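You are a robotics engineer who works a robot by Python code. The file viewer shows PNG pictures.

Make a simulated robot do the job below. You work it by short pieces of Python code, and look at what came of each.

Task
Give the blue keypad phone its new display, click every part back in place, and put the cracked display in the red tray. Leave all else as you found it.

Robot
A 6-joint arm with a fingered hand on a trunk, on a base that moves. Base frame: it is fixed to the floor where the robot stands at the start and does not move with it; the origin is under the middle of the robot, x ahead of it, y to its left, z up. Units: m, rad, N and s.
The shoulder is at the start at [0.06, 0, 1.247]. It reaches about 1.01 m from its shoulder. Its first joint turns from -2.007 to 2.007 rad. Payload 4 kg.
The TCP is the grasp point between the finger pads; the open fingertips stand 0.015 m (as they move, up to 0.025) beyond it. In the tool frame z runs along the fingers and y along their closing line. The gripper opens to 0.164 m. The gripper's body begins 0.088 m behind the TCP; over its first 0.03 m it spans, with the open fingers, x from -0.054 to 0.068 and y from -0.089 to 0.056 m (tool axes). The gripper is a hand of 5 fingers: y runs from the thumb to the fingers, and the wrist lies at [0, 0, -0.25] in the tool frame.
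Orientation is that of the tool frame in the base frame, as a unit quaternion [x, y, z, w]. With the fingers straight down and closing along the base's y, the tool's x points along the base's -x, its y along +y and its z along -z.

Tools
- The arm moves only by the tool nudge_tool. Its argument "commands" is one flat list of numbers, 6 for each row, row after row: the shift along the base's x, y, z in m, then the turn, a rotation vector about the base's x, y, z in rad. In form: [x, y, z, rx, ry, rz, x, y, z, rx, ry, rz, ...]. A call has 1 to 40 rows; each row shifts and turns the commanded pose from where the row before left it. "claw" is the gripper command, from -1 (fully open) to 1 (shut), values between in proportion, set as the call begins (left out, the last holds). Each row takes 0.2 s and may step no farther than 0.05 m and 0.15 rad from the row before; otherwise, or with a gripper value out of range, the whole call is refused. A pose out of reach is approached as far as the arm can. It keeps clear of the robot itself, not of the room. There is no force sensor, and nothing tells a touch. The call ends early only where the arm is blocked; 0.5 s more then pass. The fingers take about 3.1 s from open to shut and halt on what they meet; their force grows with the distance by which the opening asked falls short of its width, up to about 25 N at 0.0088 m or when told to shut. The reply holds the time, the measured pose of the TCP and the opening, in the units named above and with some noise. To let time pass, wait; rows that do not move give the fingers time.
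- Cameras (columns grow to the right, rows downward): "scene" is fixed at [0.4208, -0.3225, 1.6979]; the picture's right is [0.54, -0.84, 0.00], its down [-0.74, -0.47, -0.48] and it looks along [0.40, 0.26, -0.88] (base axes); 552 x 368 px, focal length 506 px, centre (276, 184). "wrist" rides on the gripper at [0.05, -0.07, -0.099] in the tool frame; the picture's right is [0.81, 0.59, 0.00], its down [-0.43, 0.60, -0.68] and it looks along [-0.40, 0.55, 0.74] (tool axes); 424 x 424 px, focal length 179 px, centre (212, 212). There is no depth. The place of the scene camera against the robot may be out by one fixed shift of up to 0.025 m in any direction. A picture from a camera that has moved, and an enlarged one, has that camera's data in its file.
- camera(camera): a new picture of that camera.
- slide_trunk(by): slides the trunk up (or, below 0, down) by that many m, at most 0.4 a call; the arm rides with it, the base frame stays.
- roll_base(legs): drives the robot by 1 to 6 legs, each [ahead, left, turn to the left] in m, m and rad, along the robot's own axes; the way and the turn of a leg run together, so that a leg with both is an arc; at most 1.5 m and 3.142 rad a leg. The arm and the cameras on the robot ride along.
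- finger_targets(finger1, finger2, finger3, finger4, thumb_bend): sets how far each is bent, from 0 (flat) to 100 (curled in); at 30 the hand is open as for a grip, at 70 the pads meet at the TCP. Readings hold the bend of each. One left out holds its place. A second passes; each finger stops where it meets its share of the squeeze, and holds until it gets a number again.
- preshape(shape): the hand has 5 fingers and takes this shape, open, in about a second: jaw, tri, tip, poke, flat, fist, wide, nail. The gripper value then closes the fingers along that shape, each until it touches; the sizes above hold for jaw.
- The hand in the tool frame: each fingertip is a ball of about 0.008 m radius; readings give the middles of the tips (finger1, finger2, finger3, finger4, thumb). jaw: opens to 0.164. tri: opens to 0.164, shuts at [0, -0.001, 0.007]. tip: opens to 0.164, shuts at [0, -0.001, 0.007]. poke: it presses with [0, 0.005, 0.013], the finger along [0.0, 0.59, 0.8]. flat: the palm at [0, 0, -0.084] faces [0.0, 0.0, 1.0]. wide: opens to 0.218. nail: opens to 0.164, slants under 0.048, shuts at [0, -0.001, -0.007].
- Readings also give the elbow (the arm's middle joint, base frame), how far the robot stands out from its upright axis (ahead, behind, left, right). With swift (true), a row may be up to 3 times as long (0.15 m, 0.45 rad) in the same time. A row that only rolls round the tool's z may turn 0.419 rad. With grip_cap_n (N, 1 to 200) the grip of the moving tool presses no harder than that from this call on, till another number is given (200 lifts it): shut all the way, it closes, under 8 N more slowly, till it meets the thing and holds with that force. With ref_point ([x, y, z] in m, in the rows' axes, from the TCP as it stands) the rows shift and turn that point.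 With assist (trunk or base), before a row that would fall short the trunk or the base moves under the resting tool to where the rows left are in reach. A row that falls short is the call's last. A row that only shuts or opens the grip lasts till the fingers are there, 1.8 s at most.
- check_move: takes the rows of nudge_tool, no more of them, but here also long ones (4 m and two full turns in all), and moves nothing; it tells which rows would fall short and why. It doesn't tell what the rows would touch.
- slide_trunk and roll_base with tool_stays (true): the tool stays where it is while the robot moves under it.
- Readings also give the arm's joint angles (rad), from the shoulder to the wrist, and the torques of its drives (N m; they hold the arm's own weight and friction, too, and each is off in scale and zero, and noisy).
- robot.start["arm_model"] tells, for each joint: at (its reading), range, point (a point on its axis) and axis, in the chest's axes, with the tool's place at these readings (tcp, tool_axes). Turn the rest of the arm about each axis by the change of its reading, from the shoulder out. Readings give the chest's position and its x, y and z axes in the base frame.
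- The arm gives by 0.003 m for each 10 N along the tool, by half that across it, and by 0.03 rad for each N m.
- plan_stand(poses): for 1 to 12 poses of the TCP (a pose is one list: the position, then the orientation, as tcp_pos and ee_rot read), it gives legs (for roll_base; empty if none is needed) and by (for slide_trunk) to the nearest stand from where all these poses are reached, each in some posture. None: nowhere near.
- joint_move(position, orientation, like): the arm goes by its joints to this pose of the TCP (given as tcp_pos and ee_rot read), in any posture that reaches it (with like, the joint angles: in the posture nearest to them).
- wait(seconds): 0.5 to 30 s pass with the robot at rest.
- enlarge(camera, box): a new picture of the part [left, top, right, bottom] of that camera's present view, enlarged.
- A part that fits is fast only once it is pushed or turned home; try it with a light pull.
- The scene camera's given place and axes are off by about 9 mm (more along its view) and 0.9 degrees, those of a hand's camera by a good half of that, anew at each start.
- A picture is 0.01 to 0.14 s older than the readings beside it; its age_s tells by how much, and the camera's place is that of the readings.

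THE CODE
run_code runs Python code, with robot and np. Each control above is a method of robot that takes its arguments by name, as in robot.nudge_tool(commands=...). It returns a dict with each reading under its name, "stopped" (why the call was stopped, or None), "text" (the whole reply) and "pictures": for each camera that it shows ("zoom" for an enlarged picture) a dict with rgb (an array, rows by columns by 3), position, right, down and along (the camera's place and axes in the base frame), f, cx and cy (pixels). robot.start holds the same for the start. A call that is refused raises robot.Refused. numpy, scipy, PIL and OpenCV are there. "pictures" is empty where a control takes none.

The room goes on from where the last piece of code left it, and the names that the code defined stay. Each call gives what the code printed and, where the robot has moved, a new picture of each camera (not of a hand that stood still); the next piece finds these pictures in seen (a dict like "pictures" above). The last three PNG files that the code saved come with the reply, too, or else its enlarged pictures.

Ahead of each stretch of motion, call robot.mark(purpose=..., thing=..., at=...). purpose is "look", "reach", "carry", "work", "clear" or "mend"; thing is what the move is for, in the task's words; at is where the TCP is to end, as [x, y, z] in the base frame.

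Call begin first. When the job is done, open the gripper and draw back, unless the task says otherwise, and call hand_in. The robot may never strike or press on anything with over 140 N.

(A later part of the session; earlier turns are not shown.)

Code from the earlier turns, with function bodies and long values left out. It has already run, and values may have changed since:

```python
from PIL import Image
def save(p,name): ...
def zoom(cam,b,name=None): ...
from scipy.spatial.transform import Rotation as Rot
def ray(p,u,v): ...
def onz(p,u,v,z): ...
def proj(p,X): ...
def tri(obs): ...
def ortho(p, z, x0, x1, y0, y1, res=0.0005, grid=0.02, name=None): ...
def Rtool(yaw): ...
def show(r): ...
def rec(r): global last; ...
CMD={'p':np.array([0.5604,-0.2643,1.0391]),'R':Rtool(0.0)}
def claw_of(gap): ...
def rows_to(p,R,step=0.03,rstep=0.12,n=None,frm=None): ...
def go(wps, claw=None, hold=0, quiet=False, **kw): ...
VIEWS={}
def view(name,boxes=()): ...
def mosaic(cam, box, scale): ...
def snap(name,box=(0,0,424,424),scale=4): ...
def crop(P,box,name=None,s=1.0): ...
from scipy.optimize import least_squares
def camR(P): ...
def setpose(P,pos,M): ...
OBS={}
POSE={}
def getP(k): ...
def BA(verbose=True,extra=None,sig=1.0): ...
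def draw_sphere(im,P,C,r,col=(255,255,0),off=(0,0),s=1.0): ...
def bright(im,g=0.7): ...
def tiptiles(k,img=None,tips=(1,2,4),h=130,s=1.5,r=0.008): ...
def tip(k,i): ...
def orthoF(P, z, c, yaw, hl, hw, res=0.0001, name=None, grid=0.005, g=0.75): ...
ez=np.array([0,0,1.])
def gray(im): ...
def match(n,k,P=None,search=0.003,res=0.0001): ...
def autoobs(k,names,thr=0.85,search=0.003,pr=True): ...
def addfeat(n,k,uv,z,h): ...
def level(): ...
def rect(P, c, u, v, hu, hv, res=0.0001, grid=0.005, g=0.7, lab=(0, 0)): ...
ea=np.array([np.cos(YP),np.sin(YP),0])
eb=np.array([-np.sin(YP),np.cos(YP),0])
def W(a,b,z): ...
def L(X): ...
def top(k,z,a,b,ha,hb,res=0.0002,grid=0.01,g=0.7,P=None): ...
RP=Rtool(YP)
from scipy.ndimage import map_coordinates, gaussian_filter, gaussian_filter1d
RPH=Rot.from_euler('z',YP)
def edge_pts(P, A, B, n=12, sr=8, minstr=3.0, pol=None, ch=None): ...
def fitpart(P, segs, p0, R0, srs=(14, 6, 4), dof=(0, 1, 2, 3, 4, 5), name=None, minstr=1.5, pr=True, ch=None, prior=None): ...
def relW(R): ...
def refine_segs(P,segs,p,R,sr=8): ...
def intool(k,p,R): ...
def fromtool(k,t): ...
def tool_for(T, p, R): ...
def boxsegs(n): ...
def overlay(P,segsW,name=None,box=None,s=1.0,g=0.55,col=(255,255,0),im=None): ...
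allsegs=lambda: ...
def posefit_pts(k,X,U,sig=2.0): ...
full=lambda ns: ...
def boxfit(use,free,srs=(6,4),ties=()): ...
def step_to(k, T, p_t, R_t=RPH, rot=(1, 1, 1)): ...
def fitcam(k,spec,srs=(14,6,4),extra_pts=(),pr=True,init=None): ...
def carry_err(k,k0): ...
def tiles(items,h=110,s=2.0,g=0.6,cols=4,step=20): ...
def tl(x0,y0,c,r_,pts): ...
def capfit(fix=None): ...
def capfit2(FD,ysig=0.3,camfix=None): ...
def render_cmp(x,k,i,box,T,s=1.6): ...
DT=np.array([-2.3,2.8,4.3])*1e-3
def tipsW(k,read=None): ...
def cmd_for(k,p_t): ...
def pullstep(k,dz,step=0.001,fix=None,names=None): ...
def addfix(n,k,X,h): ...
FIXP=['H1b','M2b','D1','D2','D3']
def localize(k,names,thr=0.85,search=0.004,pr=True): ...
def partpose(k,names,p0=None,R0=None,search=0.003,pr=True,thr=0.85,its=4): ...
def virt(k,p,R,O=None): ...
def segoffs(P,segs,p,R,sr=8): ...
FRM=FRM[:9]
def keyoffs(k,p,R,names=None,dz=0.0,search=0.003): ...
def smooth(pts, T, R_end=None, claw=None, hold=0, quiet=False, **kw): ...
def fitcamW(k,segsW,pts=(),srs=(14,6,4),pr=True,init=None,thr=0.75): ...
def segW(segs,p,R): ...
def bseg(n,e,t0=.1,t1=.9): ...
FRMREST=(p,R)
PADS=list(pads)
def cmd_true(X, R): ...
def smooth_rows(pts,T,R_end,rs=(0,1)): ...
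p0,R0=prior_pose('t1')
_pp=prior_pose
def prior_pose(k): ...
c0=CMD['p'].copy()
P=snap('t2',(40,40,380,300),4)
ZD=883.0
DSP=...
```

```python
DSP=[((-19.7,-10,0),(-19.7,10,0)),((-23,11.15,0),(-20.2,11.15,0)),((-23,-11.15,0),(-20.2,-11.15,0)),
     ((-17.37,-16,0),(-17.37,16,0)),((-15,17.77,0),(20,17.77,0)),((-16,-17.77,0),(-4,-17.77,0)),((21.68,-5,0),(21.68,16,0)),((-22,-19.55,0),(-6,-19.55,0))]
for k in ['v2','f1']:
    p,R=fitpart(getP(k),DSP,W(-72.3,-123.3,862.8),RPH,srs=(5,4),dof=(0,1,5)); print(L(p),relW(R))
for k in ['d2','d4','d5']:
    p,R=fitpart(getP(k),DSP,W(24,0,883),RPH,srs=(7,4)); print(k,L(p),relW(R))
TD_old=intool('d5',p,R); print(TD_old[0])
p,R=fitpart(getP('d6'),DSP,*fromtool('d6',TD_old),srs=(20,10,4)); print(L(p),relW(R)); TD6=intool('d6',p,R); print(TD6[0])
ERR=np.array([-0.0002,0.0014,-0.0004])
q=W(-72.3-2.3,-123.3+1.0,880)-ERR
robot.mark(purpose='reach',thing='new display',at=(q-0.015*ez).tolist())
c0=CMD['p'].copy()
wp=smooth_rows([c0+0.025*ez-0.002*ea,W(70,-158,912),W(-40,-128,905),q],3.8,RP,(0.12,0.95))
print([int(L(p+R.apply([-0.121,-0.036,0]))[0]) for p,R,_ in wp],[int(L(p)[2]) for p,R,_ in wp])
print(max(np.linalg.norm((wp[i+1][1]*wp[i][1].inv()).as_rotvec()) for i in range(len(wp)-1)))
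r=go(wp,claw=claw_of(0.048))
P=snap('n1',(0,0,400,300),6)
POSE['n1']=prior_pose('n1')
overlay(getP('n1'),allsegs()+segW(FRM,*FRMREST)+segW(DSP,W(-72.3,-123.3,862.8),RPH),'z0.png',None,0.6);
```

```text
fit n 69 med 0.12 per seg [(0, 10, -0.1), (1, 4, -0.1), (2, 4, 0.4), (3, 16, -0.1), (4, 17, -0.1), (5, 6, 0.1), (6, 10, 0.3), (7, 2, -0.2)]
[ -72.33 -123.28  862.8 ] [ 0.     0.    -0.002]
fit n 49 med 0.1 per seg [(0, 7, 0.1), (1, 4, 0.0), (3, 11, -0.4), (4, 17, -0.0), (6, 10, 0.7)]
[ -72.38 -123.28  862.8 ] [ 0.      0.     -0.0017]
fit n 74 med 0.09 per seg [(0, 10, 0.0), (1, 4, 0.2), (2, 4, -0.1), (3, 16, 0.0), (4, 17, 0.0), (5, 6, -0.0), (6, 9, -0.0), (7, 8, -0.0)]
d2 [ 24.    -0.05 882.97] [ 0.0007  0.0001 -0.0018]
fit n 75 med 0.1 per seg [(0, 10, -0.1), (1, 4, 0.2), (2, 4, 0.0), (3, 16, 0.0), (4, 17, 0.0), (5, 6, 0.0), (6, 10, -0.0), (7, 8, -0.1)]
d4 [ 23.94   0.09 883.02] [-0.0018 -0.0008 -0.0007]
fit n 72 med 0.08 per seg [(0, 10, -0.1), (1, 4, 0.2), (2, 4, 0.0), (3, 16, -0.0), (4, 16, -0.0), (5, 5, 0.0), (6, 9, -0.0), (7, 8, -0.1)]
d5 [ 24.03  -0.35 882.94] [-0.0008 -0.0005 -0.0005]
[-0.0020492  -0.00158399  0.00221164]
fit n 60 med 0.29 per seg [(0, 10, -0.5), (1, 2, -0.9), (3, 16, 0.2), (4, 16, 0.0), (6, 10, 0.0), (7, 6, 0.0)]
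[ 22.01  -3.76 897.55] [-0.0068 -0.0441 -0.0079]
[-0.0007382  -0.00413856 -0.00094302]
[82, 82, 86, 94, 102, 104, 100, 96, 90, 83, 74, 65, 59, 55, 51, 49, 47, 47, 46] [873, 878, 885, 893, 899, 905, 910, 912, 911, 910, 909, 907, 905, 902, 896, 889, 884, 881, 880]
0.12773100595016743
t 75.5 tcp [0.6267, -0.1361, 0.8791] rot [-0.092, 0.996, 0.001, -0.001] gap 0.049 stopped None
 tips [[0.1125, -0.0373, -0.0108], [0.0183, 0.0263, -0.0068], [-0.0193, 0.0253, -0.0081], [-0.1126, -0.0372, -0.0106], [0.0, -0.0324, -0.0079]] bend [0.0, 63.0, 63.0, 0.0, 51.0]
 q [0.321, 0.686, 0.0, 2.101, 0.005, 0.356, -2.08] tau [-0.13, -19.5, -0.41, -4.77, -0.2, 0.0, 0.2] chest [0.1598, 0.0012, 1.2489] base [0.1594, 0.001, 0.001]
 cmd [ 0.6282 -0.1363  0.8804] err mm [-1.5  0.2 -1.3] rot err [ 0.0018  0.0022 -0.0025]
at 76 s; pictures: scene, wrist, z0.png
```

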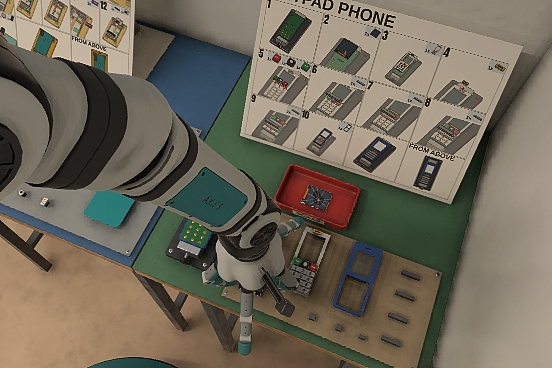

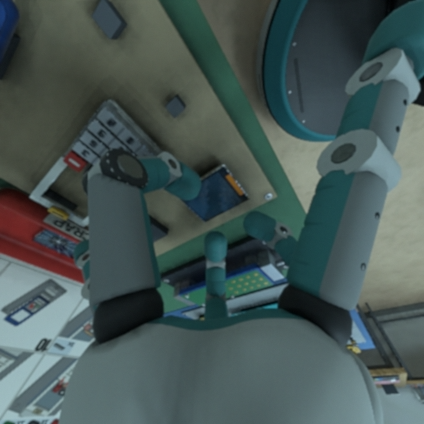

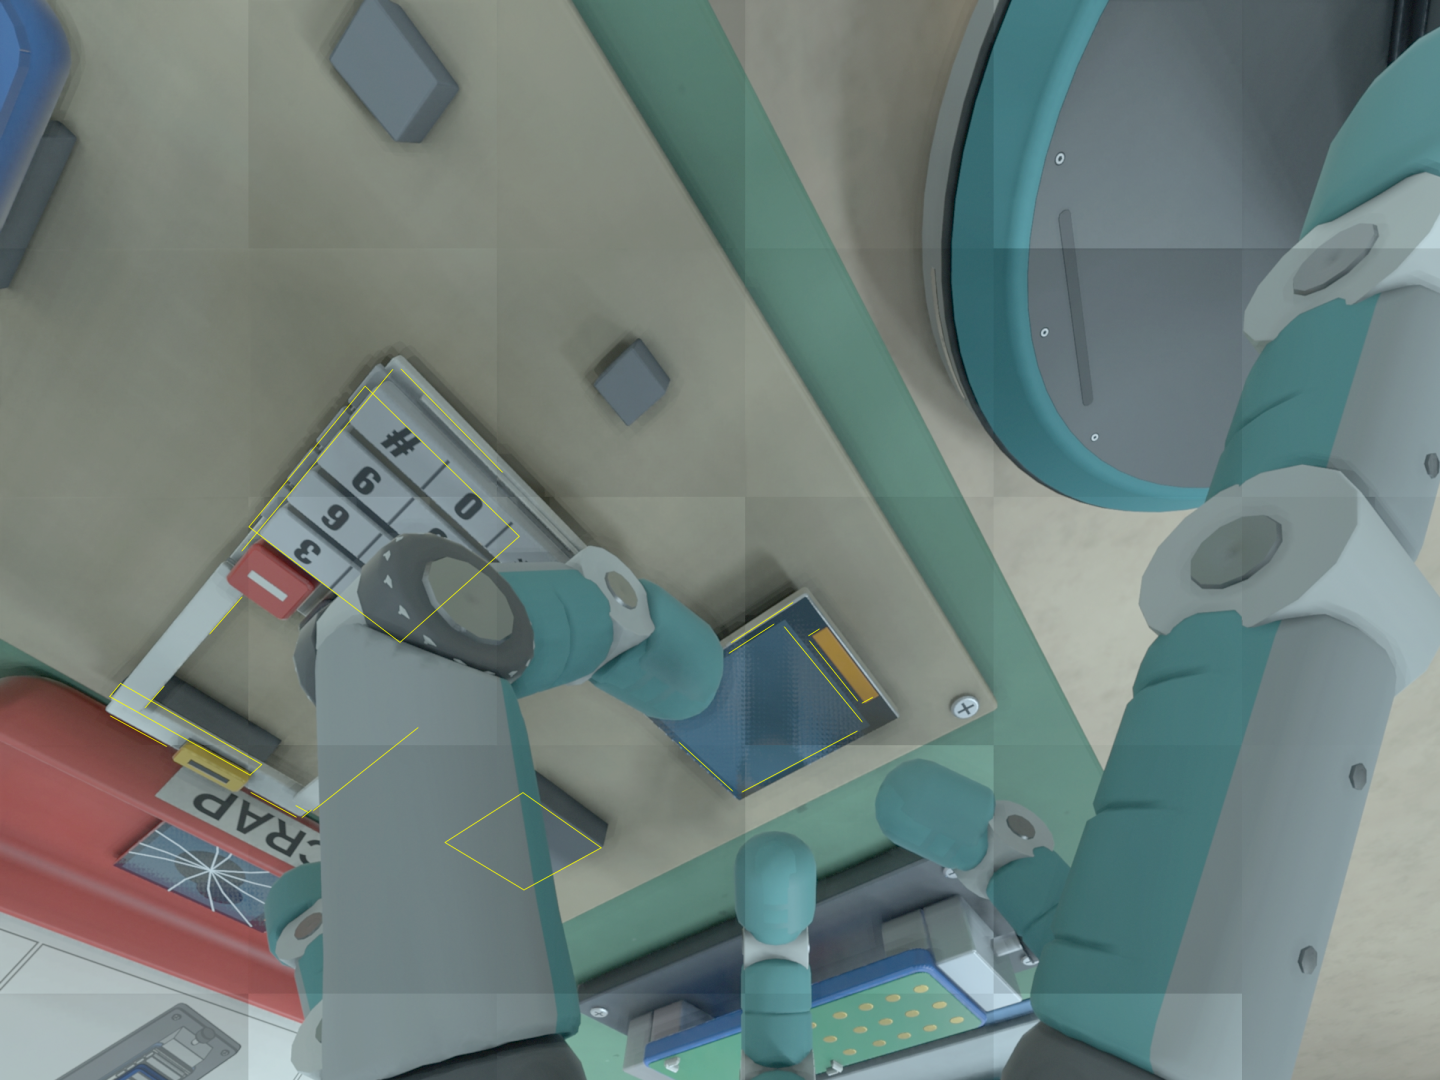

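```python
DN=(W(-72.35,-123.28,862.8),RPH*Rot.from_euler('z',-0.002))
REFN=segW(DSP,*DN)+segW([FRM[i] for i in (1,2,4)],*FRMREST)+[bseg('blkD',1,.05,.5),bseg('blkD',2,.5,.95)]
fitcamW('n1',REFN,['M1','H3'],srs=(10,6,4)); print(tipsW('n1'))
q=cmd_for('n1',W(-72.35-2.3,-123.3+0.6,864.7))
r=go([(np.array([q[0],q[1],q[2]+0.005]),None,0.0055),(q,None,0.0025)])
P=snap('n2',(0,0,400,300),6)
fitcamW('n2',REFN,['M1','H3'],srs=(14,8,4),init=carry_err('n2','n1')); print(tipsW('n2'))
overlay(getP('n2'),REFN,'z0.png',(500,600,1800,1600),0.9);
```

```text
n1 n 72 ['M1'] med 0.25 tcp [ -74.89 -122.53  878.59] -cmd [-0.44  1.12 -1.81] [ 0.0053 -0.0002  0.    ]
[[-185.09 -157.07  884.89]
 [ -90.89  -93.45  881.25]
 [ -53.29  -94.45  882.55]
 [  40.01 -156.96  884.73]
 [ -72.59 -152.15  882.04]]
t 76.6 tcp [0.629, -0.1357, 0.8651] rot [-0.092, 0.996, 0.001, -0.001] gap 0.049 stopped None
 tips [[0.1125, -0.0373, -0.0108], [0.0183, 0.0263, -0.0068], [-0.0193, 0.0253, -0.0081], [-0.1126, -0.0372, -0.0106], [0.0, -0.0324, -0.0079]] bend [0.0, 63.0, 63.0, 0.0, 51.0]
 q [0.321, 0.724, 0.0, 2.086, 0.005, 0.333, -2.08] tau [0.37, -20.23, -0.64, -4.83, -0.14, -0.11, 0.14] chest [0.1599, 0.0012, 1.2489] base [0.1594, 0.001, 0.001]
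 cmd [ 0.6284 -0.1364  0.8665] err mm [ 0.6  0.7 -1.4] rot err [ 0.0018  0.0022 -0.0025]
n2 n 72 ['M1'] med 0.24 tcp [ -73.83 -123.31  864.89] -cmd [ 0.48  0.67 -1.62] [ 0.0054  0.0005 -0.0007]
[[-184.05 -157.77  871.25]
 [ -89.81  -94.21  867.55]
 [ -52.21  -95.25  868.83]
 [  41.05 -157.82  870.95]
 [ -71.55 -152.93  868.32]]
at 77 s; pictures: scene, wrist, z0.png
```

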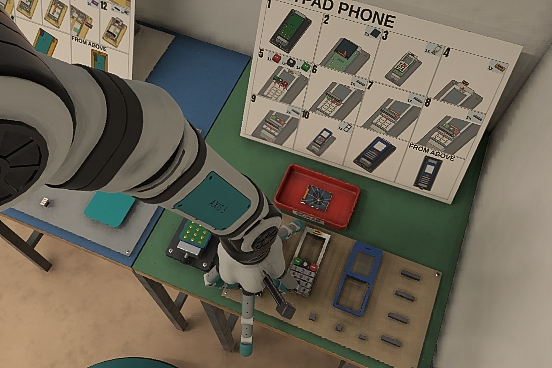

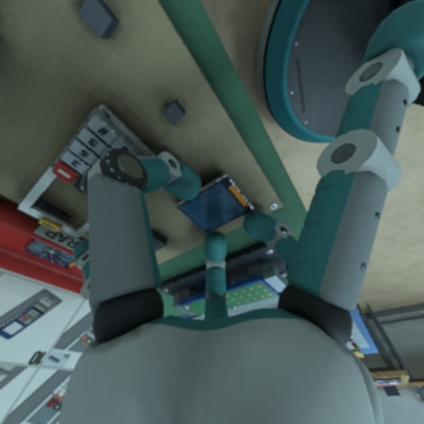

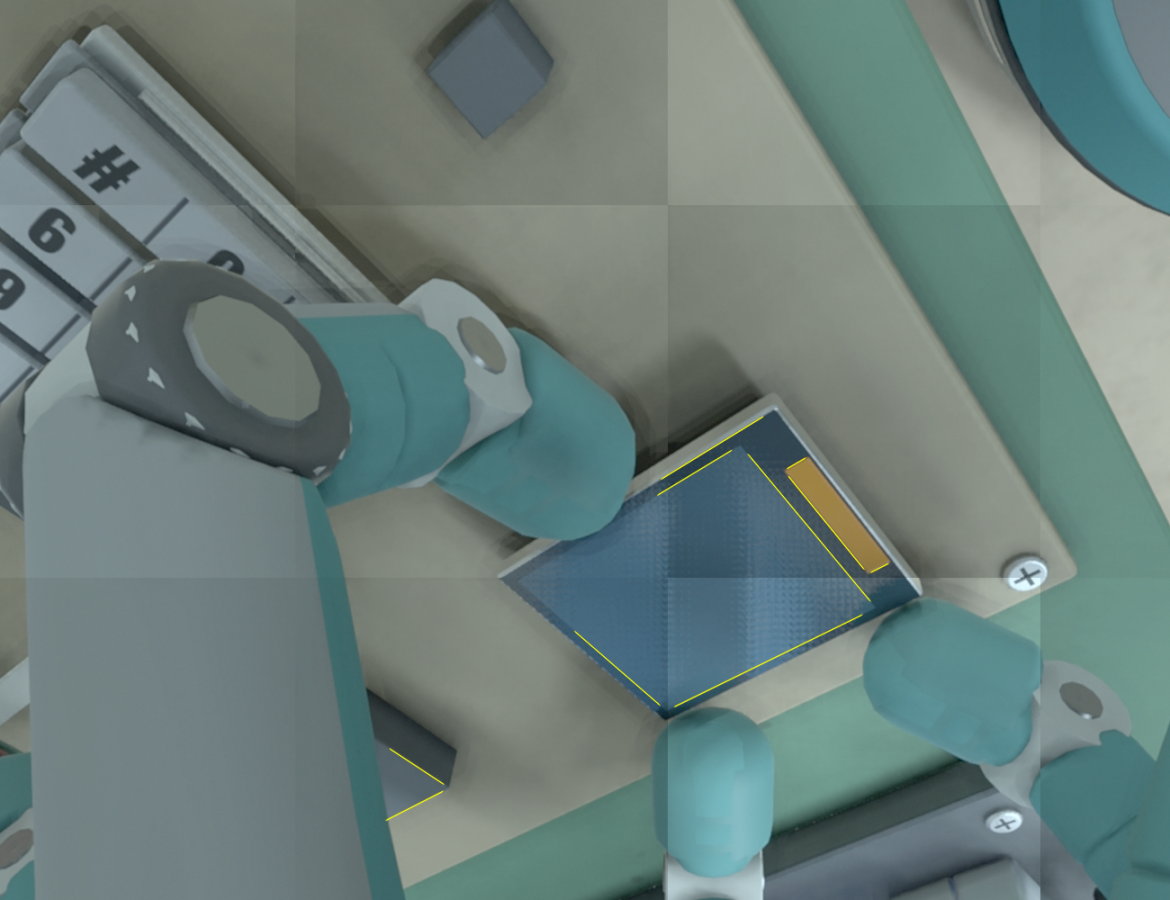

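```python
r=go([],claw=claw_of(0.025),hold=1,grip_cap_n=8)
P=snap('n3',(0,0,400,300),6)
POSE['n3']=carry_err('n3','n2')
p,R=fitpart(getP('n3'),DSP,*DN,srs=(14,8,4)); print(L(p),relW(R)); TD=intool('n3',p,R); print(TD[0]); print(tipsW('n3'))
c0=CMD['p'].copy()
robot.mark(purpose='carry',thing='new display into the phone',at=(W(21.7,1,885)).tolist())
r=go([(c0+0.004*ez,None,0.002),(c0+0.016*ez,None,0.006)])
P=snap('n4',(0,0,400,300),6)
POSE['n4']=carry_err('n4','n2')
p,R=fitpart(getP('n4'),DSP,*fromtool('n4',TD),srs=(14,8,4),name='z0.png'); print(L(p),relW(R)); T_=intool('n4',p,R); print(T_[0],(T_[1]*TD[1].inv()).as_rotvec()); TD=T_
```

```text
t 77.9 tcp [0.6289, -0.1357, 0.8653] rot [-0.092, 0.996, 0.001, -0.001] gap 0.0438 stopped None
 tips [[0.1022, -0.0333, -0.003], [0.015, 0.0223, -0.0077], [-0.0151, 0.0217, -0.0077], [-0.1026, -0.0329, -0.0017], [-0.0004, -0.0299, -0.0078]] bend [14.0, 67.0, 67.0, 15.0, 53.0]
 q [0.321, 0.723, 0.0, 2.086, 0.005, 0.333, -2.08] tau [0.36, -19.84, -0.62, -4.37, -0.03, 0.04, 0.11] chest [0.1599, 0.0012, 1.2488] base [0.1594, 0.001, 0.001]
 cmd [ 0.6284 -0.1364  0.8665] err mm [ 0.5  0.7 -1.2] rot err [ 0.0018  0.0022 -0.0025]
fit n 60 med 0.29 per seg [(0, 10, -0.4), (1, 1, -2.0), (3, 16, 0.2), (4, 16, -0.0), (5, 1, -3.6), (6, 10, -0.1), (7, 6, 0.0)]
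[ -73.38 -126.38  866.27] [ 0.0052 -0.0235 -0.0139]
[-0.00045327 -0.00306489 -0.00140246]
[[-173.75 -153.74  863.47]
 [ -86.51  -98.22  868.43]
 [ -56.42  -98.84  868.41]
 [  31.04 -153.47  862.07]
 [ -71.15 -150.43  868.24]]
t 79.1 tcp [0.6275, -0.136, 0.8828] rot [-0.092, 0.996, 0.001, -0.001] gap 0.0434 stopped None
 tips [[0.0902, -0.0298, 0.0045], [0.0168, 0.0206, -0.008], [-0.0164, 0.0214, -0.0078], [-0.0888, -0.0295, 0.0045], [-0.0004, -0.0299, -0.0078]] bend [26.0, 66.0, 66.0, 27.0, 53.0]
 q [0.323, 0.677, 0.0, 2.103, 0.005, 0.361, -2.08] tau [-0.08, -20.19, -0.36, -4.53, -0.06, 0.07, 0.21] chest [0.1597, 0.0012, 1.2489] base [0.1594, 0.001, 0.001]
 cmd [ 0.6284 -0.1364  0.8825] err mm [-0.9  0.4  0.3] rot err [ 0.0018  0.0022 -0.0025]
fit n 61 med 0.29 per seg [(0, 10, -0.4), (1, 2, 2.8), (3, 16, 0.3), (4, 17, -0.1), (6, 10, -0.1), (7, 6, 0.0)]
[ -73.49 -126.6   881.88] [-0.0174 -0.0259 -0.0126]
[-0.00034664 -0.00328293 -0.00101249] [ 0.02260932 -0.00225618 -0.00097328]
at 79 s; pictures: scene, wrist, z0.png
```

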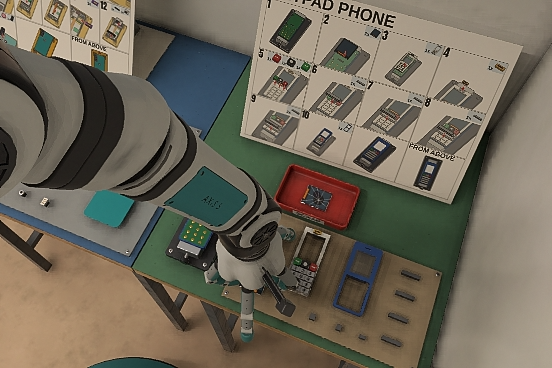

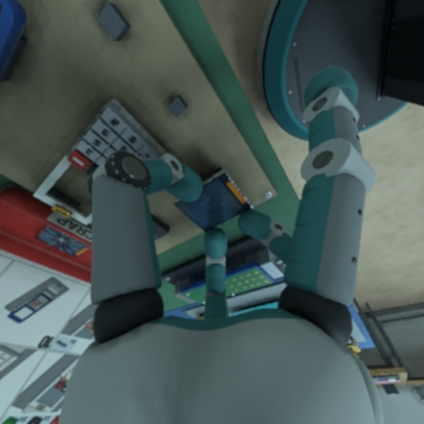

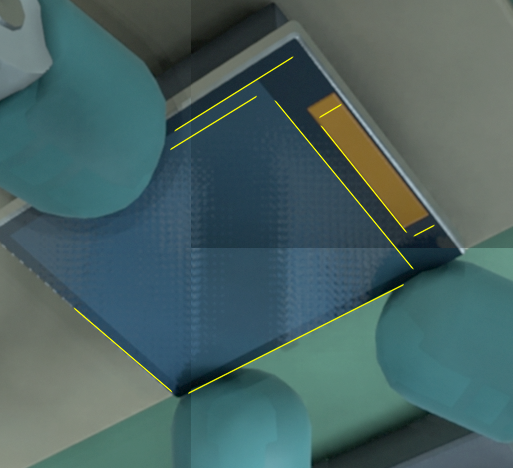

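```python
def edge_prof(P,A,B,n,sr):
    im=P.get('_f')
    if im is None: im=P['_f']=np.log(P['rgb'].astype(np.float32)+8)*60
    t=(np.arange(n)+0.5)/n; X=A+np.outer(t,B-A); uv=proj(P,X); a,b=proj(P,A),proj(P,B)
    d=(b-a)/np.linalg.norm(b-a); nn=np.array([-d[1],d[0]]); s=np.arange(-sr-3,sr+3.01,0.5); w=np.arange(-4,4.1,1.0)
    g=uv[:,None,None]+s[None,:,None,None]*nn+w[None,None,:,None]*d-0.5
    pr=np.stack([map_coordinates(im[...,c],[g[...,1],g[...,0]],order=1,mode='nearest').mean(2) for c in range(3)],-1)
    return t,uv,nn,s,gaussian_filter1d(pr,2.0,axis=1,order=1)*2
def learn_pol(P,segs,p,R):
    out=[]
    for A,B in segs:
        t,uv,nn,s,gr=edge_prof(P,p+R.apply(np.array(A)*1e-3),p+R.apply(np.array(B)*1e-3),8,1)
        v=np.median(gr[:,len(s)//2],0); out.append(v)
    return out
def fitpol(P,segs,pol,p0,R0,srs=(16,8,4),name=None,pr=True,dof=(0,1,2,3,4,5)):
    p,R=np.array(p0),R0
    for sr in srs:
        M=[];U=[];N=[];K=[]
        for k,(A,B) in enumerate(segs):
            A=np.array(A)*1e-3;B=np.array(B)*1e-3
            t,uv,nn,s,gr=edge_prof(P,p+R.apply(A),p+R.apply(B),max(4,int(np.linalg.norm(B-A)/0.0015)),sr)
            v=pol[k];nv=np.linalg.norm(v);m=gr@v/nv
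            sc=m-1.0*np.linalg.norm(gr-m[...,None]*v/nv,axis=-1)-1.0*np.maximum(m-1.6*nv,0)
            for i in range(len(t)):
                j=6+int(np.argmax(sc[i,6:-6]))
                if sc[i,j]<0.25*nv or j<=6 or j>=len(s)-7: continue
                j=j-2+int(np.argmax(m[i,j-2:j+3])); den=m[i,j-1]-2*m[i,j]+m[i,j+1]
                if den>=0: continue
                dj=np.clip(0.5*(m[i,j-1]-m[i,j+1])/den,-1,1)
                M.append(A+t[i]*(B-A));U.append(uv[i]+nn*(s[j]+dj*0.5));N.append(nn);K.append(k)
        M,U,N,K=map(np.array,(M,U,N,K))
        def pose(x):
            d=np.zeros(6);d[list(dof)]=x
            return p+R.apply(d[:3]),R*Rot.from_rotvec(d[3:])
        def f(x):
            pp,RR=pose(x); return ((proj(P,pp+RR.apply(M))-U)*N).sum(1)
        s_=least_squares(f,np.zeros(len(dof)),x_scale=0.001,loss='soft_l1' if sr>10 else 'cauchy',f_scale=0.7); p,R=pose(s_.x)
    e=s_.fun
    if pr: print('fit n',len(e),'med',np.round(np.median(np.abs(e)),2),[(k,int((K==k).sum()),round(float(np.median(e[K==k])),1)) for k in range(len(segs)) if (K==k).any()])
    if name:
        lo=np.maximum(U.min(0)-100,0).astype(int);hi=(U.max(0)+100).astype(int)
        overlay(P,segW(segs,p,R),name,(lo[0],lo[1],hi[0],hi[1]),1.5)
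    return p,R
DSP=DSP[:8]+[((8,-17.77,0),(20,-17.77,0)),((21.68,-16,0),(21.68,-6,0)),((-23.65,-18,0),(-23.65,-13,0)),((-23.65,13,0),(-23.65,18,0))]
DPOL=learn_pol(getP('v2'),DSP,*DN); print(np.round(DPOL,1))
p,R=fitpol(getP('n2'),DSP,DPOL,*DN); print(L(p),relW(R)); TD=intool('n2',p,R); print(TD[0])
for k in ['n3','n4']:
    p,R=fitpol(getP(k),DSP,DPOL,*fromtool(k,TD),srs=(22,10,4),name='z0.png'); print(k,L(p),relW(R)); TD=intool(k,p,R); print(TD[0],(TD[1]*Rot.from_quat([0,1,0,0])).as_rotvec())
```

```text
[[-20.5 -13.8   0.9]
 [ 22.6  15.    2.5]
 [-19.8 -11.3   2.5]
 [  5.6   7.    7.3]
 [  7.1   8.    8. ]
 [ -6.   -7.2  -7.6]
 [ -9.3  -9.4  -9.1]
 [ 21.3  18.1  15.3]
 [ -6.7  -7.9  -7.9]
 [ -7.   -8.   -8.1]
 [-14.1 -11.8  -9.1]
 [-16.6 -13.7 -11.5]]
fit n 119 med 0.1 [(0, 13, -0.1), (1, 4, 0.3), (2, 4, 0.1), (3, 21, -0.2), (4, 23, 0.0), (5, 8, -0.1), (6, 14, -0.0), (7, 10, -0.0), (8, 8, 0.2), (9, 6, 0.2), (10, 4, 0.7), (11, 4, 0.4)]
[ -72.26 -123.04  862.53] [ 0.0033 -0.0027 -0.0004]
[-0.00157459  0.00025545  0.00235181]
fit n 111 med 0.11 [(0, 13, -0.2), (1, 4, 0.1), (2, 4, 0.1), (3, 21, -0.1), (4, 20, -0.1), (5, 8, -0.0), (6, 14, -0.0), (7, 10, -0.1), (8, 3, 0.3), (9, 6, 0.1), (10, 4, 0.8), (11, 4, 0.6)]
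n3 [ -72.44 -125.92  863.  ] [ 0.0496 -0.001   0.0036]
[-0.00139372 -0.00261483  0.00186914] [-0.0441913  -0.00149363 -0.0042585 ]
fit n 113 med 0.09 [(0, 13, -0.1), (1, 4, 0.2), (2, 4, 0.0), (3, 21, -0.1), (4, 22, -0.0), (5, 8, -0.0), (6, 14, 0.0), (7, 10, -0.1), (8, 3, 0.3), (9, 6, 0.1), (10, 4, 0.9), (11, 4, 0.5)]
n4 [ -72.48 -126.03  878.47] [ 0.0258 -0.0062  0.0048]
[-0.00135784 -0.00272912  0.00240244] [-0.02041996 -0.00664819 -0.00554705]
at 79 s; pictures: z0.png
```

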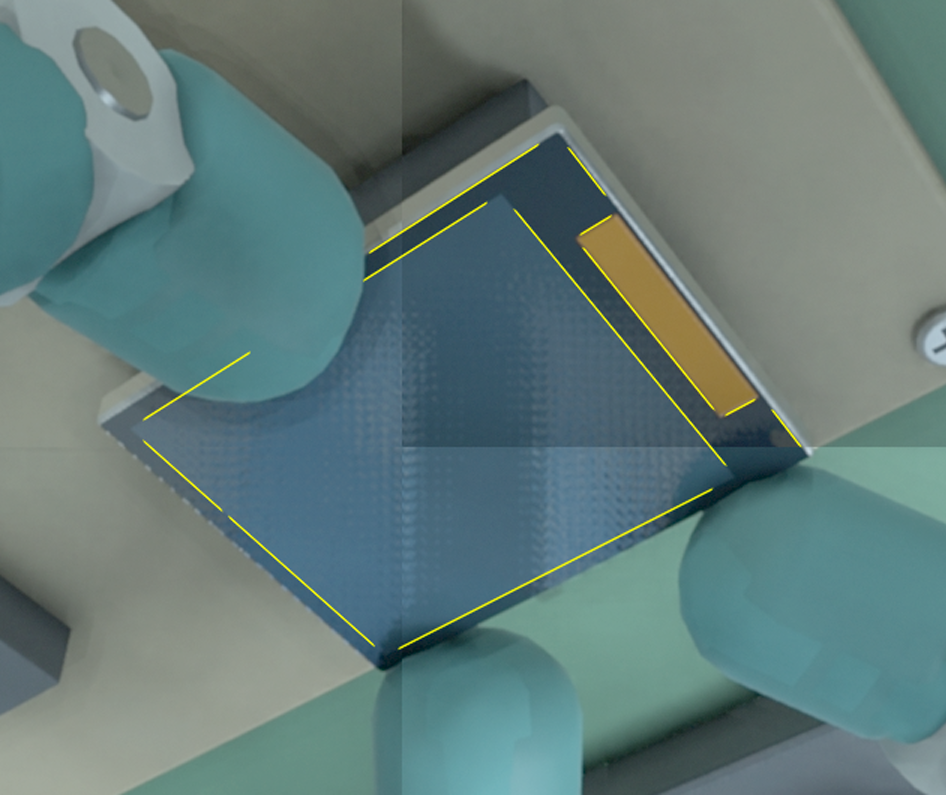

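```python
DSP=DSP[:10];DPOL=DPOL[:10]
p,R=fitpol(getP('n4'),DSP,DPOL,*fromtool('n4',TD),srs=(6,4)); TD=intool('n4',p,R)
r=rec(robot.finger_targets(finger1=0,finger4=0)); show(r)
DSEAT=(W(24,0,883),RPH*Rot.from_euler('z',-0.001))
tp,tR=tool_for(TD,W(24,0,890),DSEAT[1]); print(L(tp),(tR*RP.inv()).as_rotvec())
q=tp-np.array([-0.0004,0.0017,-0.0002]); c0=CMD['p'].copy()
Rq=Rot.from_rotvec(RPH.apply([-0.002,-0.003,0.003]))*tR
r=smooth([c0+0.024*ez+0.012*eb+0.008*ea,W(0,-35,917),q+0.012*ez-0.002*eb,q],3.0,R_end=Rq)
P=snap('n5',(0,0,400,300),6)
localize('n5',FIXP+PADS,thr=0.8,pr=False); print(L(POSE['n5'][0]),(POSE['n5'][0]-VIEWS['n5']['cmd'][0])*1e3,len(OBS['n5'])); print(tipsW('n5'))
p,R=fitpol(getP('n5'),DSP,DPOL,*fromtool('n5',TD),srs=(16,8,4)); print(L(p),relW(R)); T_=intool('n5',p,R); print(TD[0],T_[0],(T_[1]*TD[1].inv()).as_rotvec()); TD=T_
crop(P,(760,400,2160,1560),'z0.png');
```

```text
fit n 105 med 0.06 [(0, 13, -0.0), (1, 4, 0.2), (2, 4, 0.0), (3, 21, 0.0), (4, 22, -0.0), (5, 8, -0.0), (6, 14, 0.0), (7, 10, -0.1), (8, 3, 0.3), (9, 6, 0.0)]
t 80.1 tcp [0.6275, -0.1357, 0.8825] rot [-0.091, 0.996, 0.001, -0.001] gap 0.0854 stopped None
 tips [[0.0996, -0.0309, -0.0009], [0.0168, 0.0206, -0.008], [-0.0164, 0.0214, -0.0078], [-0.101, -0.0326, -0.0016], [0.0003, -0.0309, -0.0081]] bend [18.0, 66.0, 66.0, 16.0, 52.0]
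 q [0.321, 0.677, 0.0, 2.103, 0.005, 0.361, -2.08] tau [0.03, -19.37, -0.77, -4.99, -0.11, -0.05, 0.13] chest [0.1599, 0.0012, 1.2489] base [0.1594, 0.001, 0.001]
[ 22.65   2.75 892.4 ] [-0.02187439  0.00281638 -0.00662417]
t 83.6 tcp [0.6995, 0.0045, 0.8924] rot [-0.091, 0.996, -0.013, -0.001] gap 0.0867 stopped None
 tips [[0.1018, -0.0325, -0.003], [0.0168, 0.0206, -0.008], [-0.0164, 0.0214, -0.0078], [-0.1026, -0.0339, -0.0033], [0.0003, -0.0309, -0.0081]] bend [16.0, 66.0, 66.0, 15.0, 52.0]
 q [-0.024, 0.723, 0.0, 1.95, -0.056, 0.469, -1.681] tau [0.51, -20.78, -0.65, -5.43, -0.25, -0.05, 0.13] chest [0.1606, 0.0004, 1.2466] base [0.1594, 0.001, 0.001]
 cmd [0.7007 0.0043 0.8926] err mm [-1.2  0.2 -0.2] rot err [-0.0028  0.0001 -0.0009]
[ 22.16   3.09 892.08] [-0.94032034  1.94003706 -0.52643017] 18
[[-77.45 -26.25 891.82]
 [  7.76  26.64 895.2 ]
 [ 40.96  27.3  894.89]
 [126.94 -28.43 891.61]
 [ 24.06 -24.91 896.61]]
fit n 97 med 0.32 [(0, 13, -0.5), (1, 4, 0.4), (2, 4, -0.7), (3, 21, 0.3), (4, 23, -0.1), (5, 7, -0.0), (6, 10, -0.2), (7, 10, 0.0), (8, 3, 0.9), (9, 2, 2.1)]
[ 22.43  -2.52 893.71] [-0.0591 -0.0287 -0.0176]
[-0.00138821 -0.0026945   0.00245246] [-0.00028216 -0.00565413 -0.00148958] [ 0.05373337 -0.02442574  0.02034408]
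at 84 s; pictures: scene, wrist, z0.png
```

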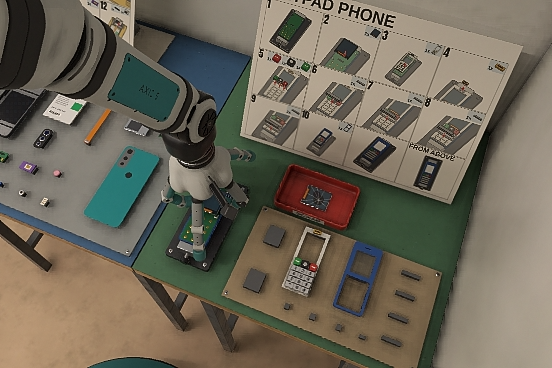

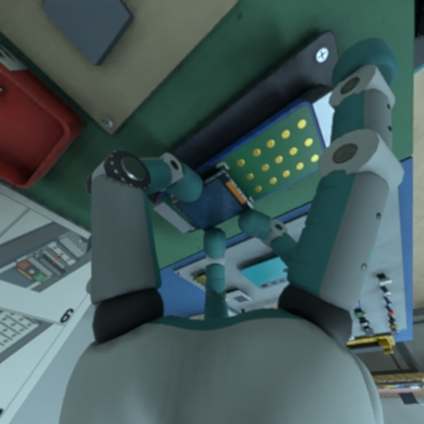

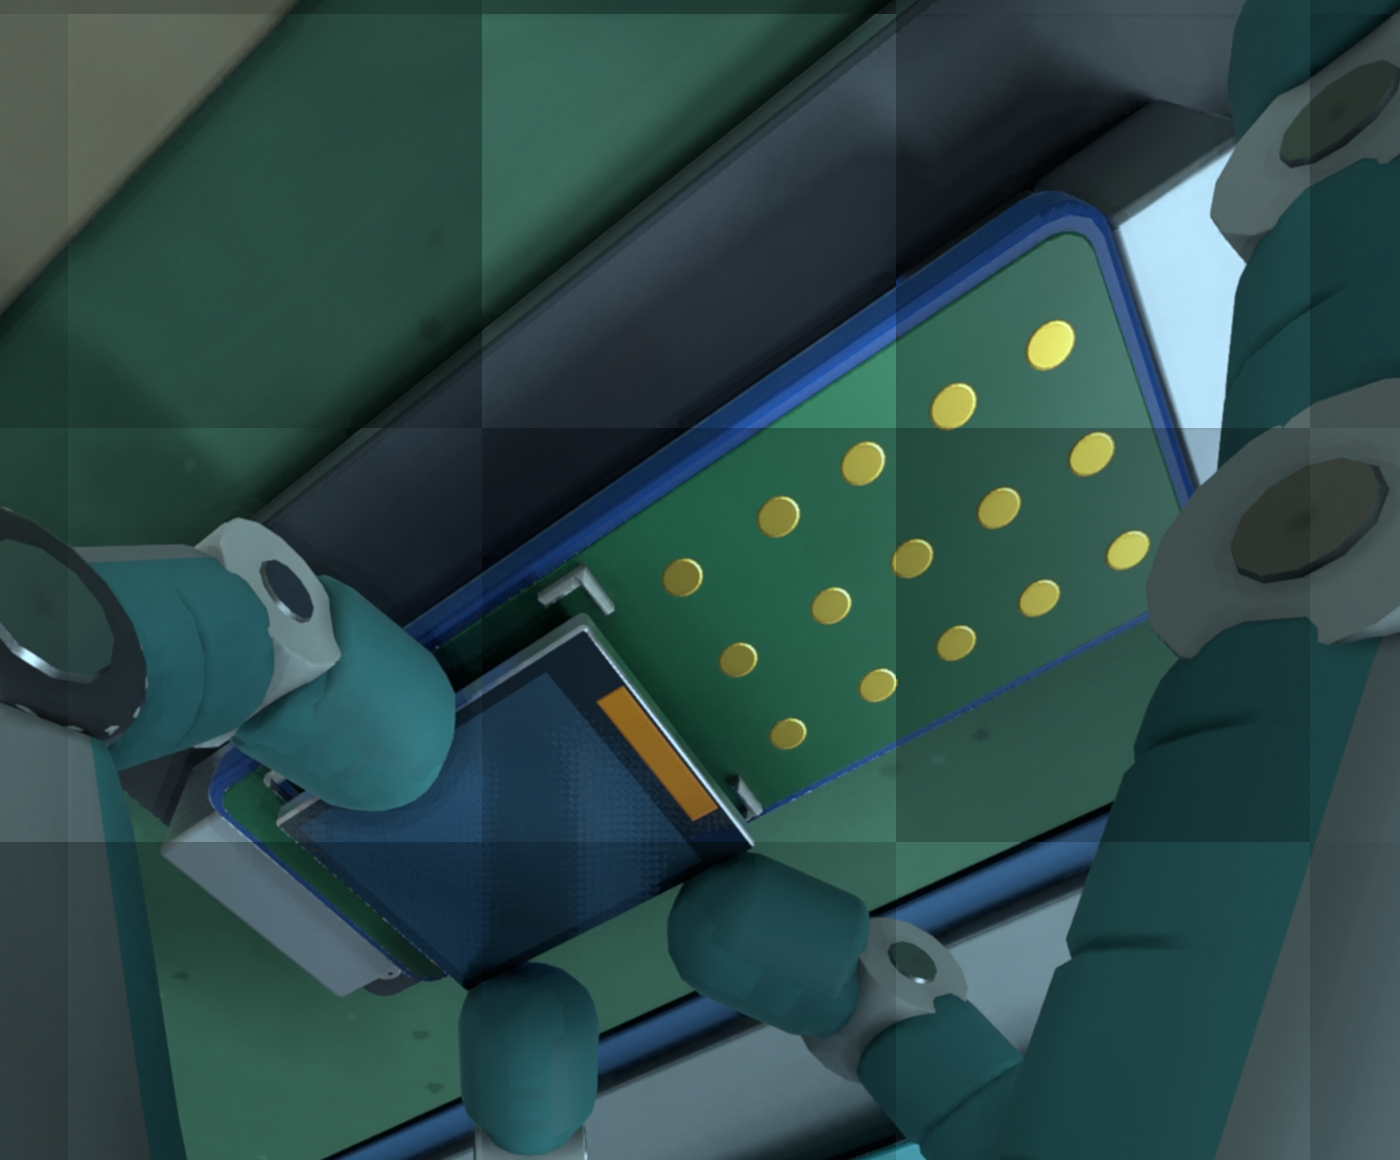

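```python
p,R=fitpol(getP('n4'),DSP,DPOL,W(-72.48,-126.03,878.47),RPH*Rot.from_rotvec([0.0258,-0.0062,0.0048]),srs=(5,4)); TD=intool('n4',p,R)
p,R=fitpol(getP('n5'),DSP,DPOL,*fromtool('n5',TD),srs=(7,4,4),name='z0.png'); print(L(p),relW(R)); T_=intool('n5',p,R); print(TD[0],T_[0],(T_[1]*TD[1].inv()).as_rotvec()); TD=T_
Image.fromarray(top('n5',881.4,24,0,30,28,0.0001,0.002,0.6)).save('z1.png')
```

```text
fit n 105 med 0.06 [(0, 13, -0.0), (1, 4, 0.2), (2, 4, 0.0), (3, 21, 0.0), (4, 22, -0.0), (5, 8, -0.0), (6, 14, 0.0), (7, 10, -0.1), (8, 3, 0.3), (9, 6, 0.0)]
fit n 105 med 0.1 [(0, 13, -0.1), (1, 4, 0.4), (2, 4, 0.1), (3, 21, 0.0), (4, 23, -0.1), (5, 8, -0.0), (6, 14, -0.0), (7, 10, -0.1), (8, 2, 0.3), (9, 6, 0.0)]
[ 23.58  -0.   889.72] [-0.0065 -0.0006  0.0014]
[-0.00138821 -0.0026945   0.00245247] [-0.00143638 -0.00302558  0.0024297 ] [0.00140061 0.00344514 0.00040172]
at 84 s; pictures: z0.png, z1.png
```

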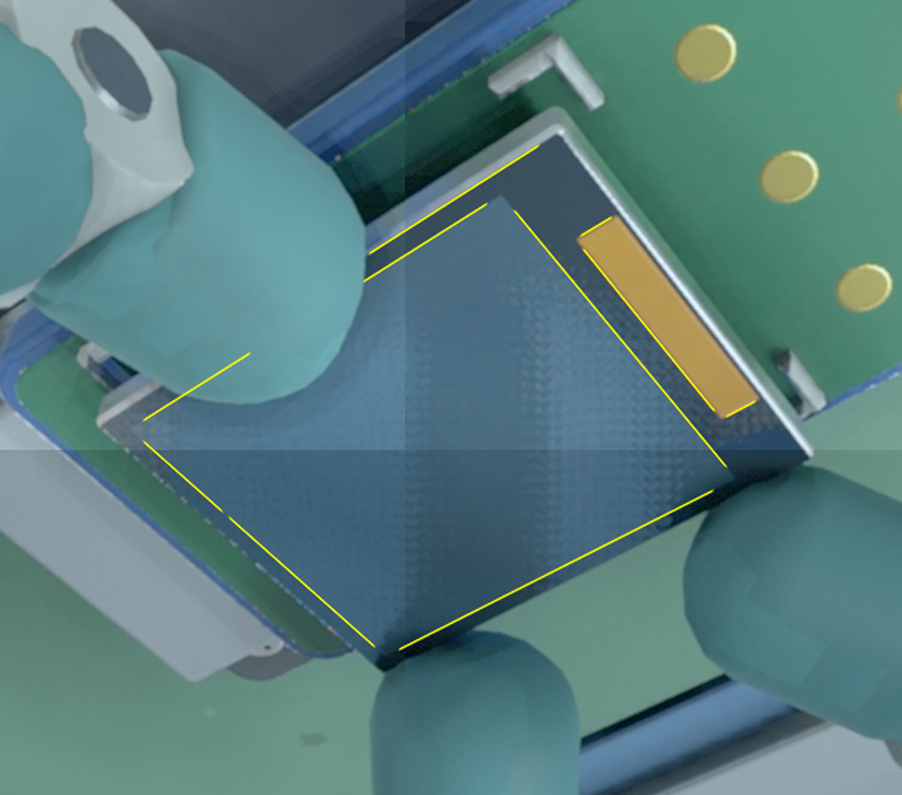

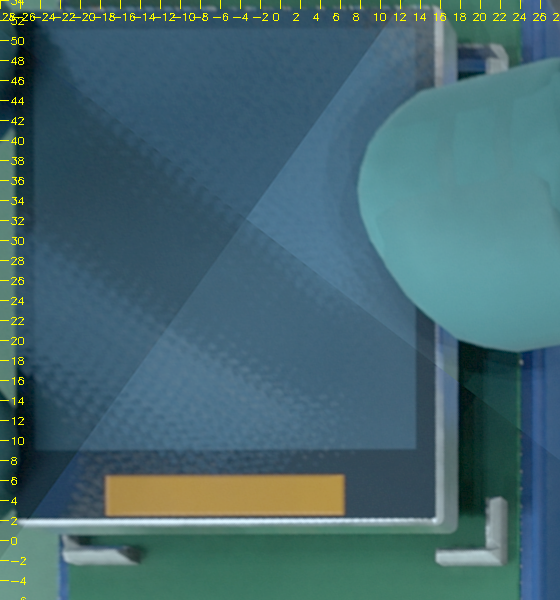

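```python
def dispview(k,T,srs=(7,4,4),pr=True):
    P=snap(k,(0,0,400,300),6)
    localize(k,FIXP+PADS,thr=0.8,pr=False); print(k,'tcp',L(POSE[k][0]),np.round((POSE[k][0]-VIEWS[k]['cmd'][0])*1e3,2),len(OBS[k]))
    p0,R0=fromtool(k,T) if T is not None else DSEAT
    p,R=fitpol(getP(k),DSP,DPOL,p0,R0,srs=srs,pr=pr); print(' display',L(p),relW(R)); return intool(k,p,R)
q,Rq=step_to('n5',TD,W(23.7,0,885.8),rot=(0,0,0))
r=go([(q,None,0.002)])
TD=dispview('n6',TD)
```

```text
t 84.2 tcp [0.7013, 0.0063, 0.8881] rot [-0.091, 0.996, -0.013, -0.001] gap 0.0867 stopped None
 tips [[0.1018, -0.0325, -0.003], [0.0168, 0.0206, -0.008], [-0.0164, 0.0214, -0.0078], [-0.1026, -0.0339, -0.0033], [0.0003, -0.0309, -0.0081]] bend [16.0, 66.0, 66.0, 15.0, 52.0]
 q [-0.024, 0.731, 0.0, 1.946, -0.056, 0.464, -1.679] tau [0.2, -21.0, -0.48, -5.75, -0.19, -0.09, 0.16] chest [0.1607, 0.0004, 1.2466] base [0.1594, 0.001, 0.001]
 cmd [0.7008 0.0043 0.8887] err mm [ 0.5  2.  -0.6] rot err [-0.0028  0.0001 -0.0009]
n6 tcp [ 22.2    3.34 888.44] [-1.06  2.17 -0.24] 18
fit n 105 med 0.09 [(0, 13, -0.1), (1, 4, 0.4), (2, 4, 0.0), (3, 21, 0.0), (4, 23, -0.0), (5, 8, -0.0), (6, 14, -0.0), (7, 10, -0.1), (8, 2, 0.3), (9, 6, -0.0)]
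 display [ 23.62   0.23 886.1 ] [-0.0069 -0.0001  0.0018]
at 84 s; pictures: scene, wrist, 1277_zoom.png, 1278_zoom.png, 1279_zoom.png
```

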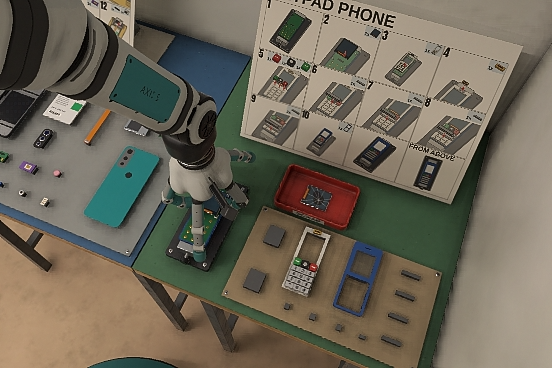

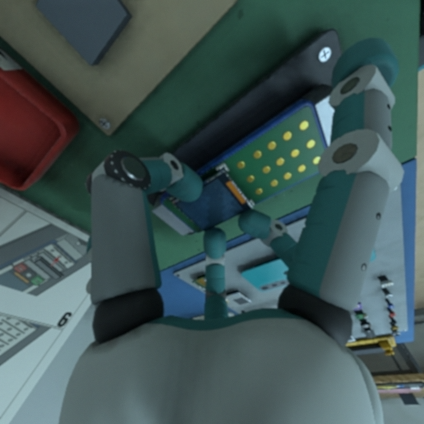

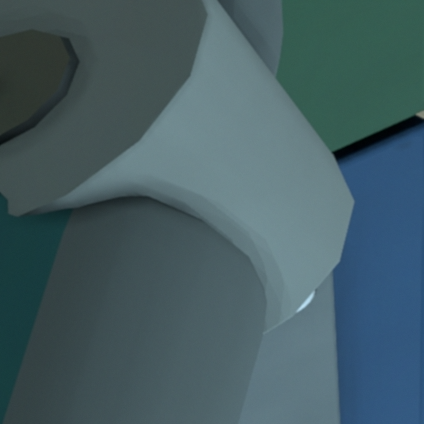

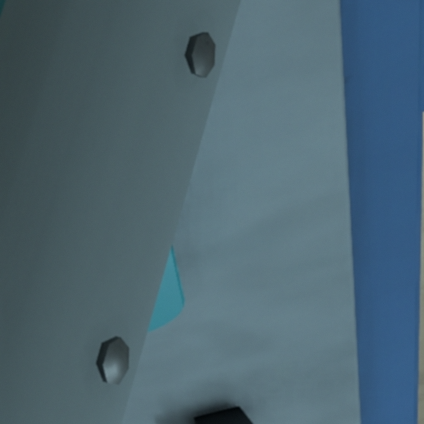

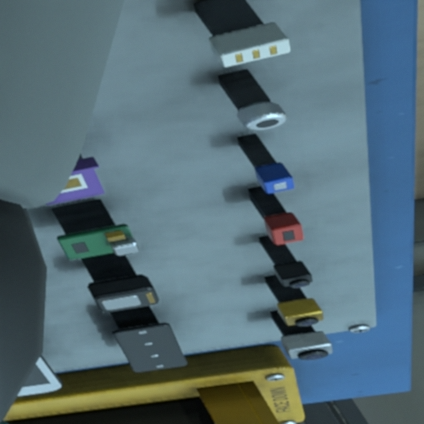

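```python
q,Rq=step_to('n6',TD,W(23.95,0.05,883.0),rot=(0,0,0))
r=go([(np.array([q[0],q[1],q[2]+0.002]),None,0.0015),(q,None,0.001)])
T_=dispview('n7',TD); print(TD[0],T_[0],(T_[1]*TD[1].inv()).as_rotvec())
crop(VIEWS['n7'],(760,760,1760,1560),'z0.png');
```

```text
t 85.3 tcp [0.7008, 0.0053, 0.8844] rot [-0.091, 0.996, -0.012, -0.001] gap 0.0906 stopped None
 tips [[0.1053, -0.0342, -0.0055], [0.0168, 0.0206, -0.008], [-0.0164, 0.0214, -0.0078], [-0.1041, -0.0343, -0.0034], [0.0003, -0.0309, -0.0081]] bend [13.0, 66.0, 67.0, 14.0, 52.0]
 q [-0.023, 0.738, 0.0, 1.941, -0.056, 0.461, -1.681] tau [0.54, -20.57, -0.8, -5.17, -0.19, -0.06, 0.09] chest [0.1603, 0.0004, 1.2466] base [0.1594, 0.001, 0.001]
 cmd [0.7012 0.0042 0.8856] err mm [-0.4  1.1 -1.2] rot err [-0.0008  0.0003 -0.0009]
n7 tcp [ 22.97   2.95 886.22] [-0.6   2.05  0.64] 17
fit n 106 med 0.1 [(0, 13, -0.1), (1, 4, 0.3), (2, 4, 0.1), (3, 21, 0.1), (4, 23, -0.0), (5, 8, -0.0), (6, 14, -0.0), (7, 10, -0.1), (8, 3, 0.2), (9, 6, -0.0)]
 display [ 24.32  -0.38 884.06] [ 0.002  -0.0171 -0.0006]
[-0.00142958 -0.00304077  0.00241099] [-0.0013725  -0.00327089  0.00223975] [-0.0075669  -0.01581553  0.00172909]
at 85 s; pictures: scene, wrist, z0.png
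```

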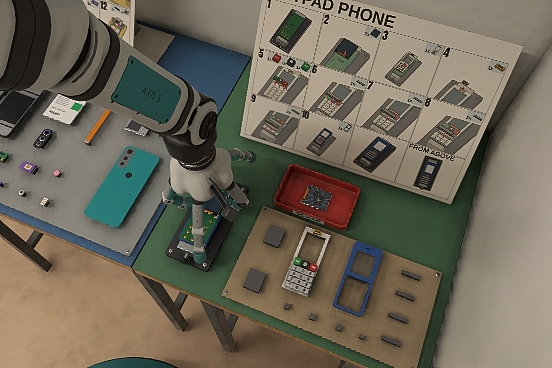

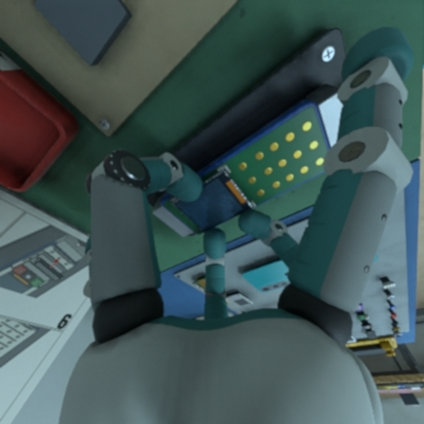

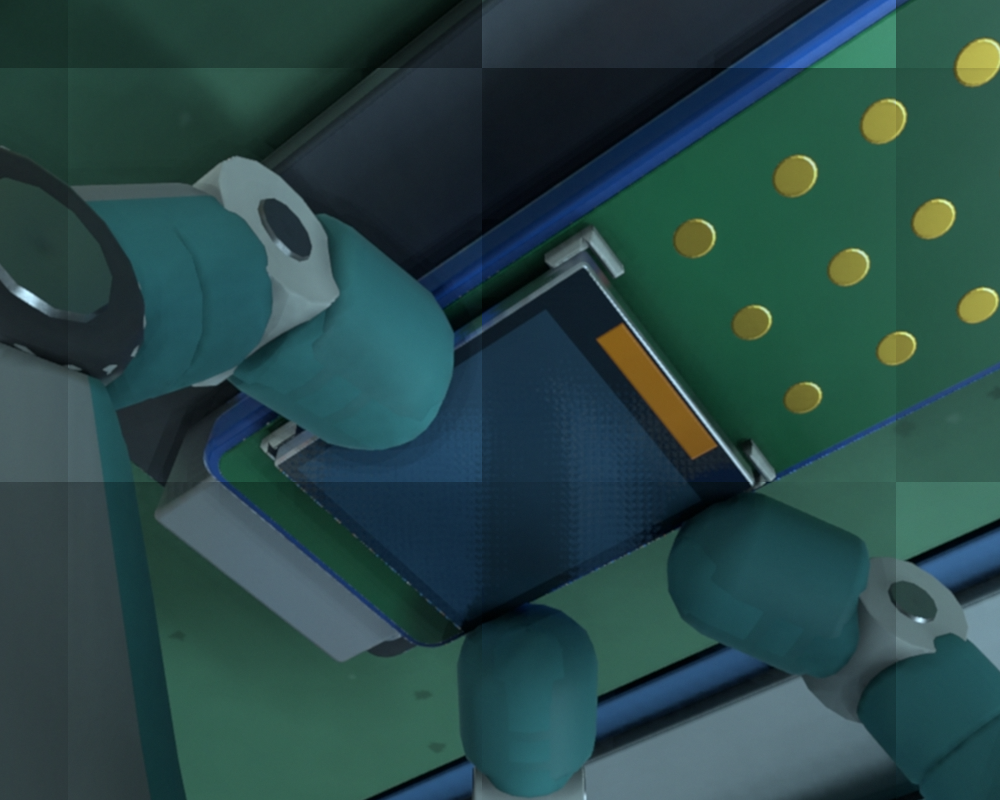

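```python
TD=T_
robot.mark(purpose='work',thing='press the new display home',at=(CMD['p']-0.002*ez).tolist())
r=go([(CMD['p']-0.002*ez-0.0002*ea+0.0002*eb,None,0.0007)])
T_=dispview('n8',TD); print(TD[0],T_[0],(T_[1]*TD[1].inv()).as_rotvec()); print(tipsW('n8'))
crop(VIEWS['n8'],(760,760,1760,1560),'z0.png');
```

```text
t 86.1 tcp [0.7013, 0.0046, 0.8862] rot [-0.091, 0.996, -0.012, 0.0] gap 0.0954 stopped None
 tips [[0.1096, -0.0363, -0.0089], [0.0168, 0.0206, -0.008], [-0.0157, 0.0211, -0.0091], [-0.1089, -0.0364, -0.0075], [0.0003, -0.0309, -0.0081]] bend [8.0, 66.0, 67.0, 10.0, 52.0]
 q [-0.023, 0.74, 0.0, 1.943, -0.054, 0.456, -1.681] tau [1.0, -17.93, -0.8, -3.3, -0.22, 0.25, 0.03] chest [0.1602, 0.0004, 1.2467] base [0.1595, 0.001, 0.001]
 cmd [0.7009 0.0044 0.8836] err mm [0.4 0.2 2.6] rot err [-0.0006 -0.0017 -0.0008]
n8 tcp [ 22.86   3.04 885.49] [-0.49  1.95  1.91] 18
fit n 105 med 0.09 [(0, 13, -0.1), (1, 4, 0.3), (2, 4, 0.1), (3, 21, 0.0), (4, 22, -0.0), (5, 8, -0.0), (6, 14, -0.0), (7, 10, -0.1), (8, 3, 0.2), (9, 6, 0.0)]
 display [ 24.24  -0.39 883.51] [ 0.0062 -0.0179  0.0001]
[-0.0013725  -0.00327089  0.00223975] [-0.00139266 -0.00336838  0.00206724] [-0.00501754  0.00134425 -0.000363  ]
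[[-84.58 -29.91 890.93]
 [  8.45  26.58 888.59]
 [ 40.95  26.98 889.68]
 [133.92 -30.9  889.57]
 [ 24.75 -24.96 890.01]]
at 86 s; pictures: scene, wrist, z0.png
```

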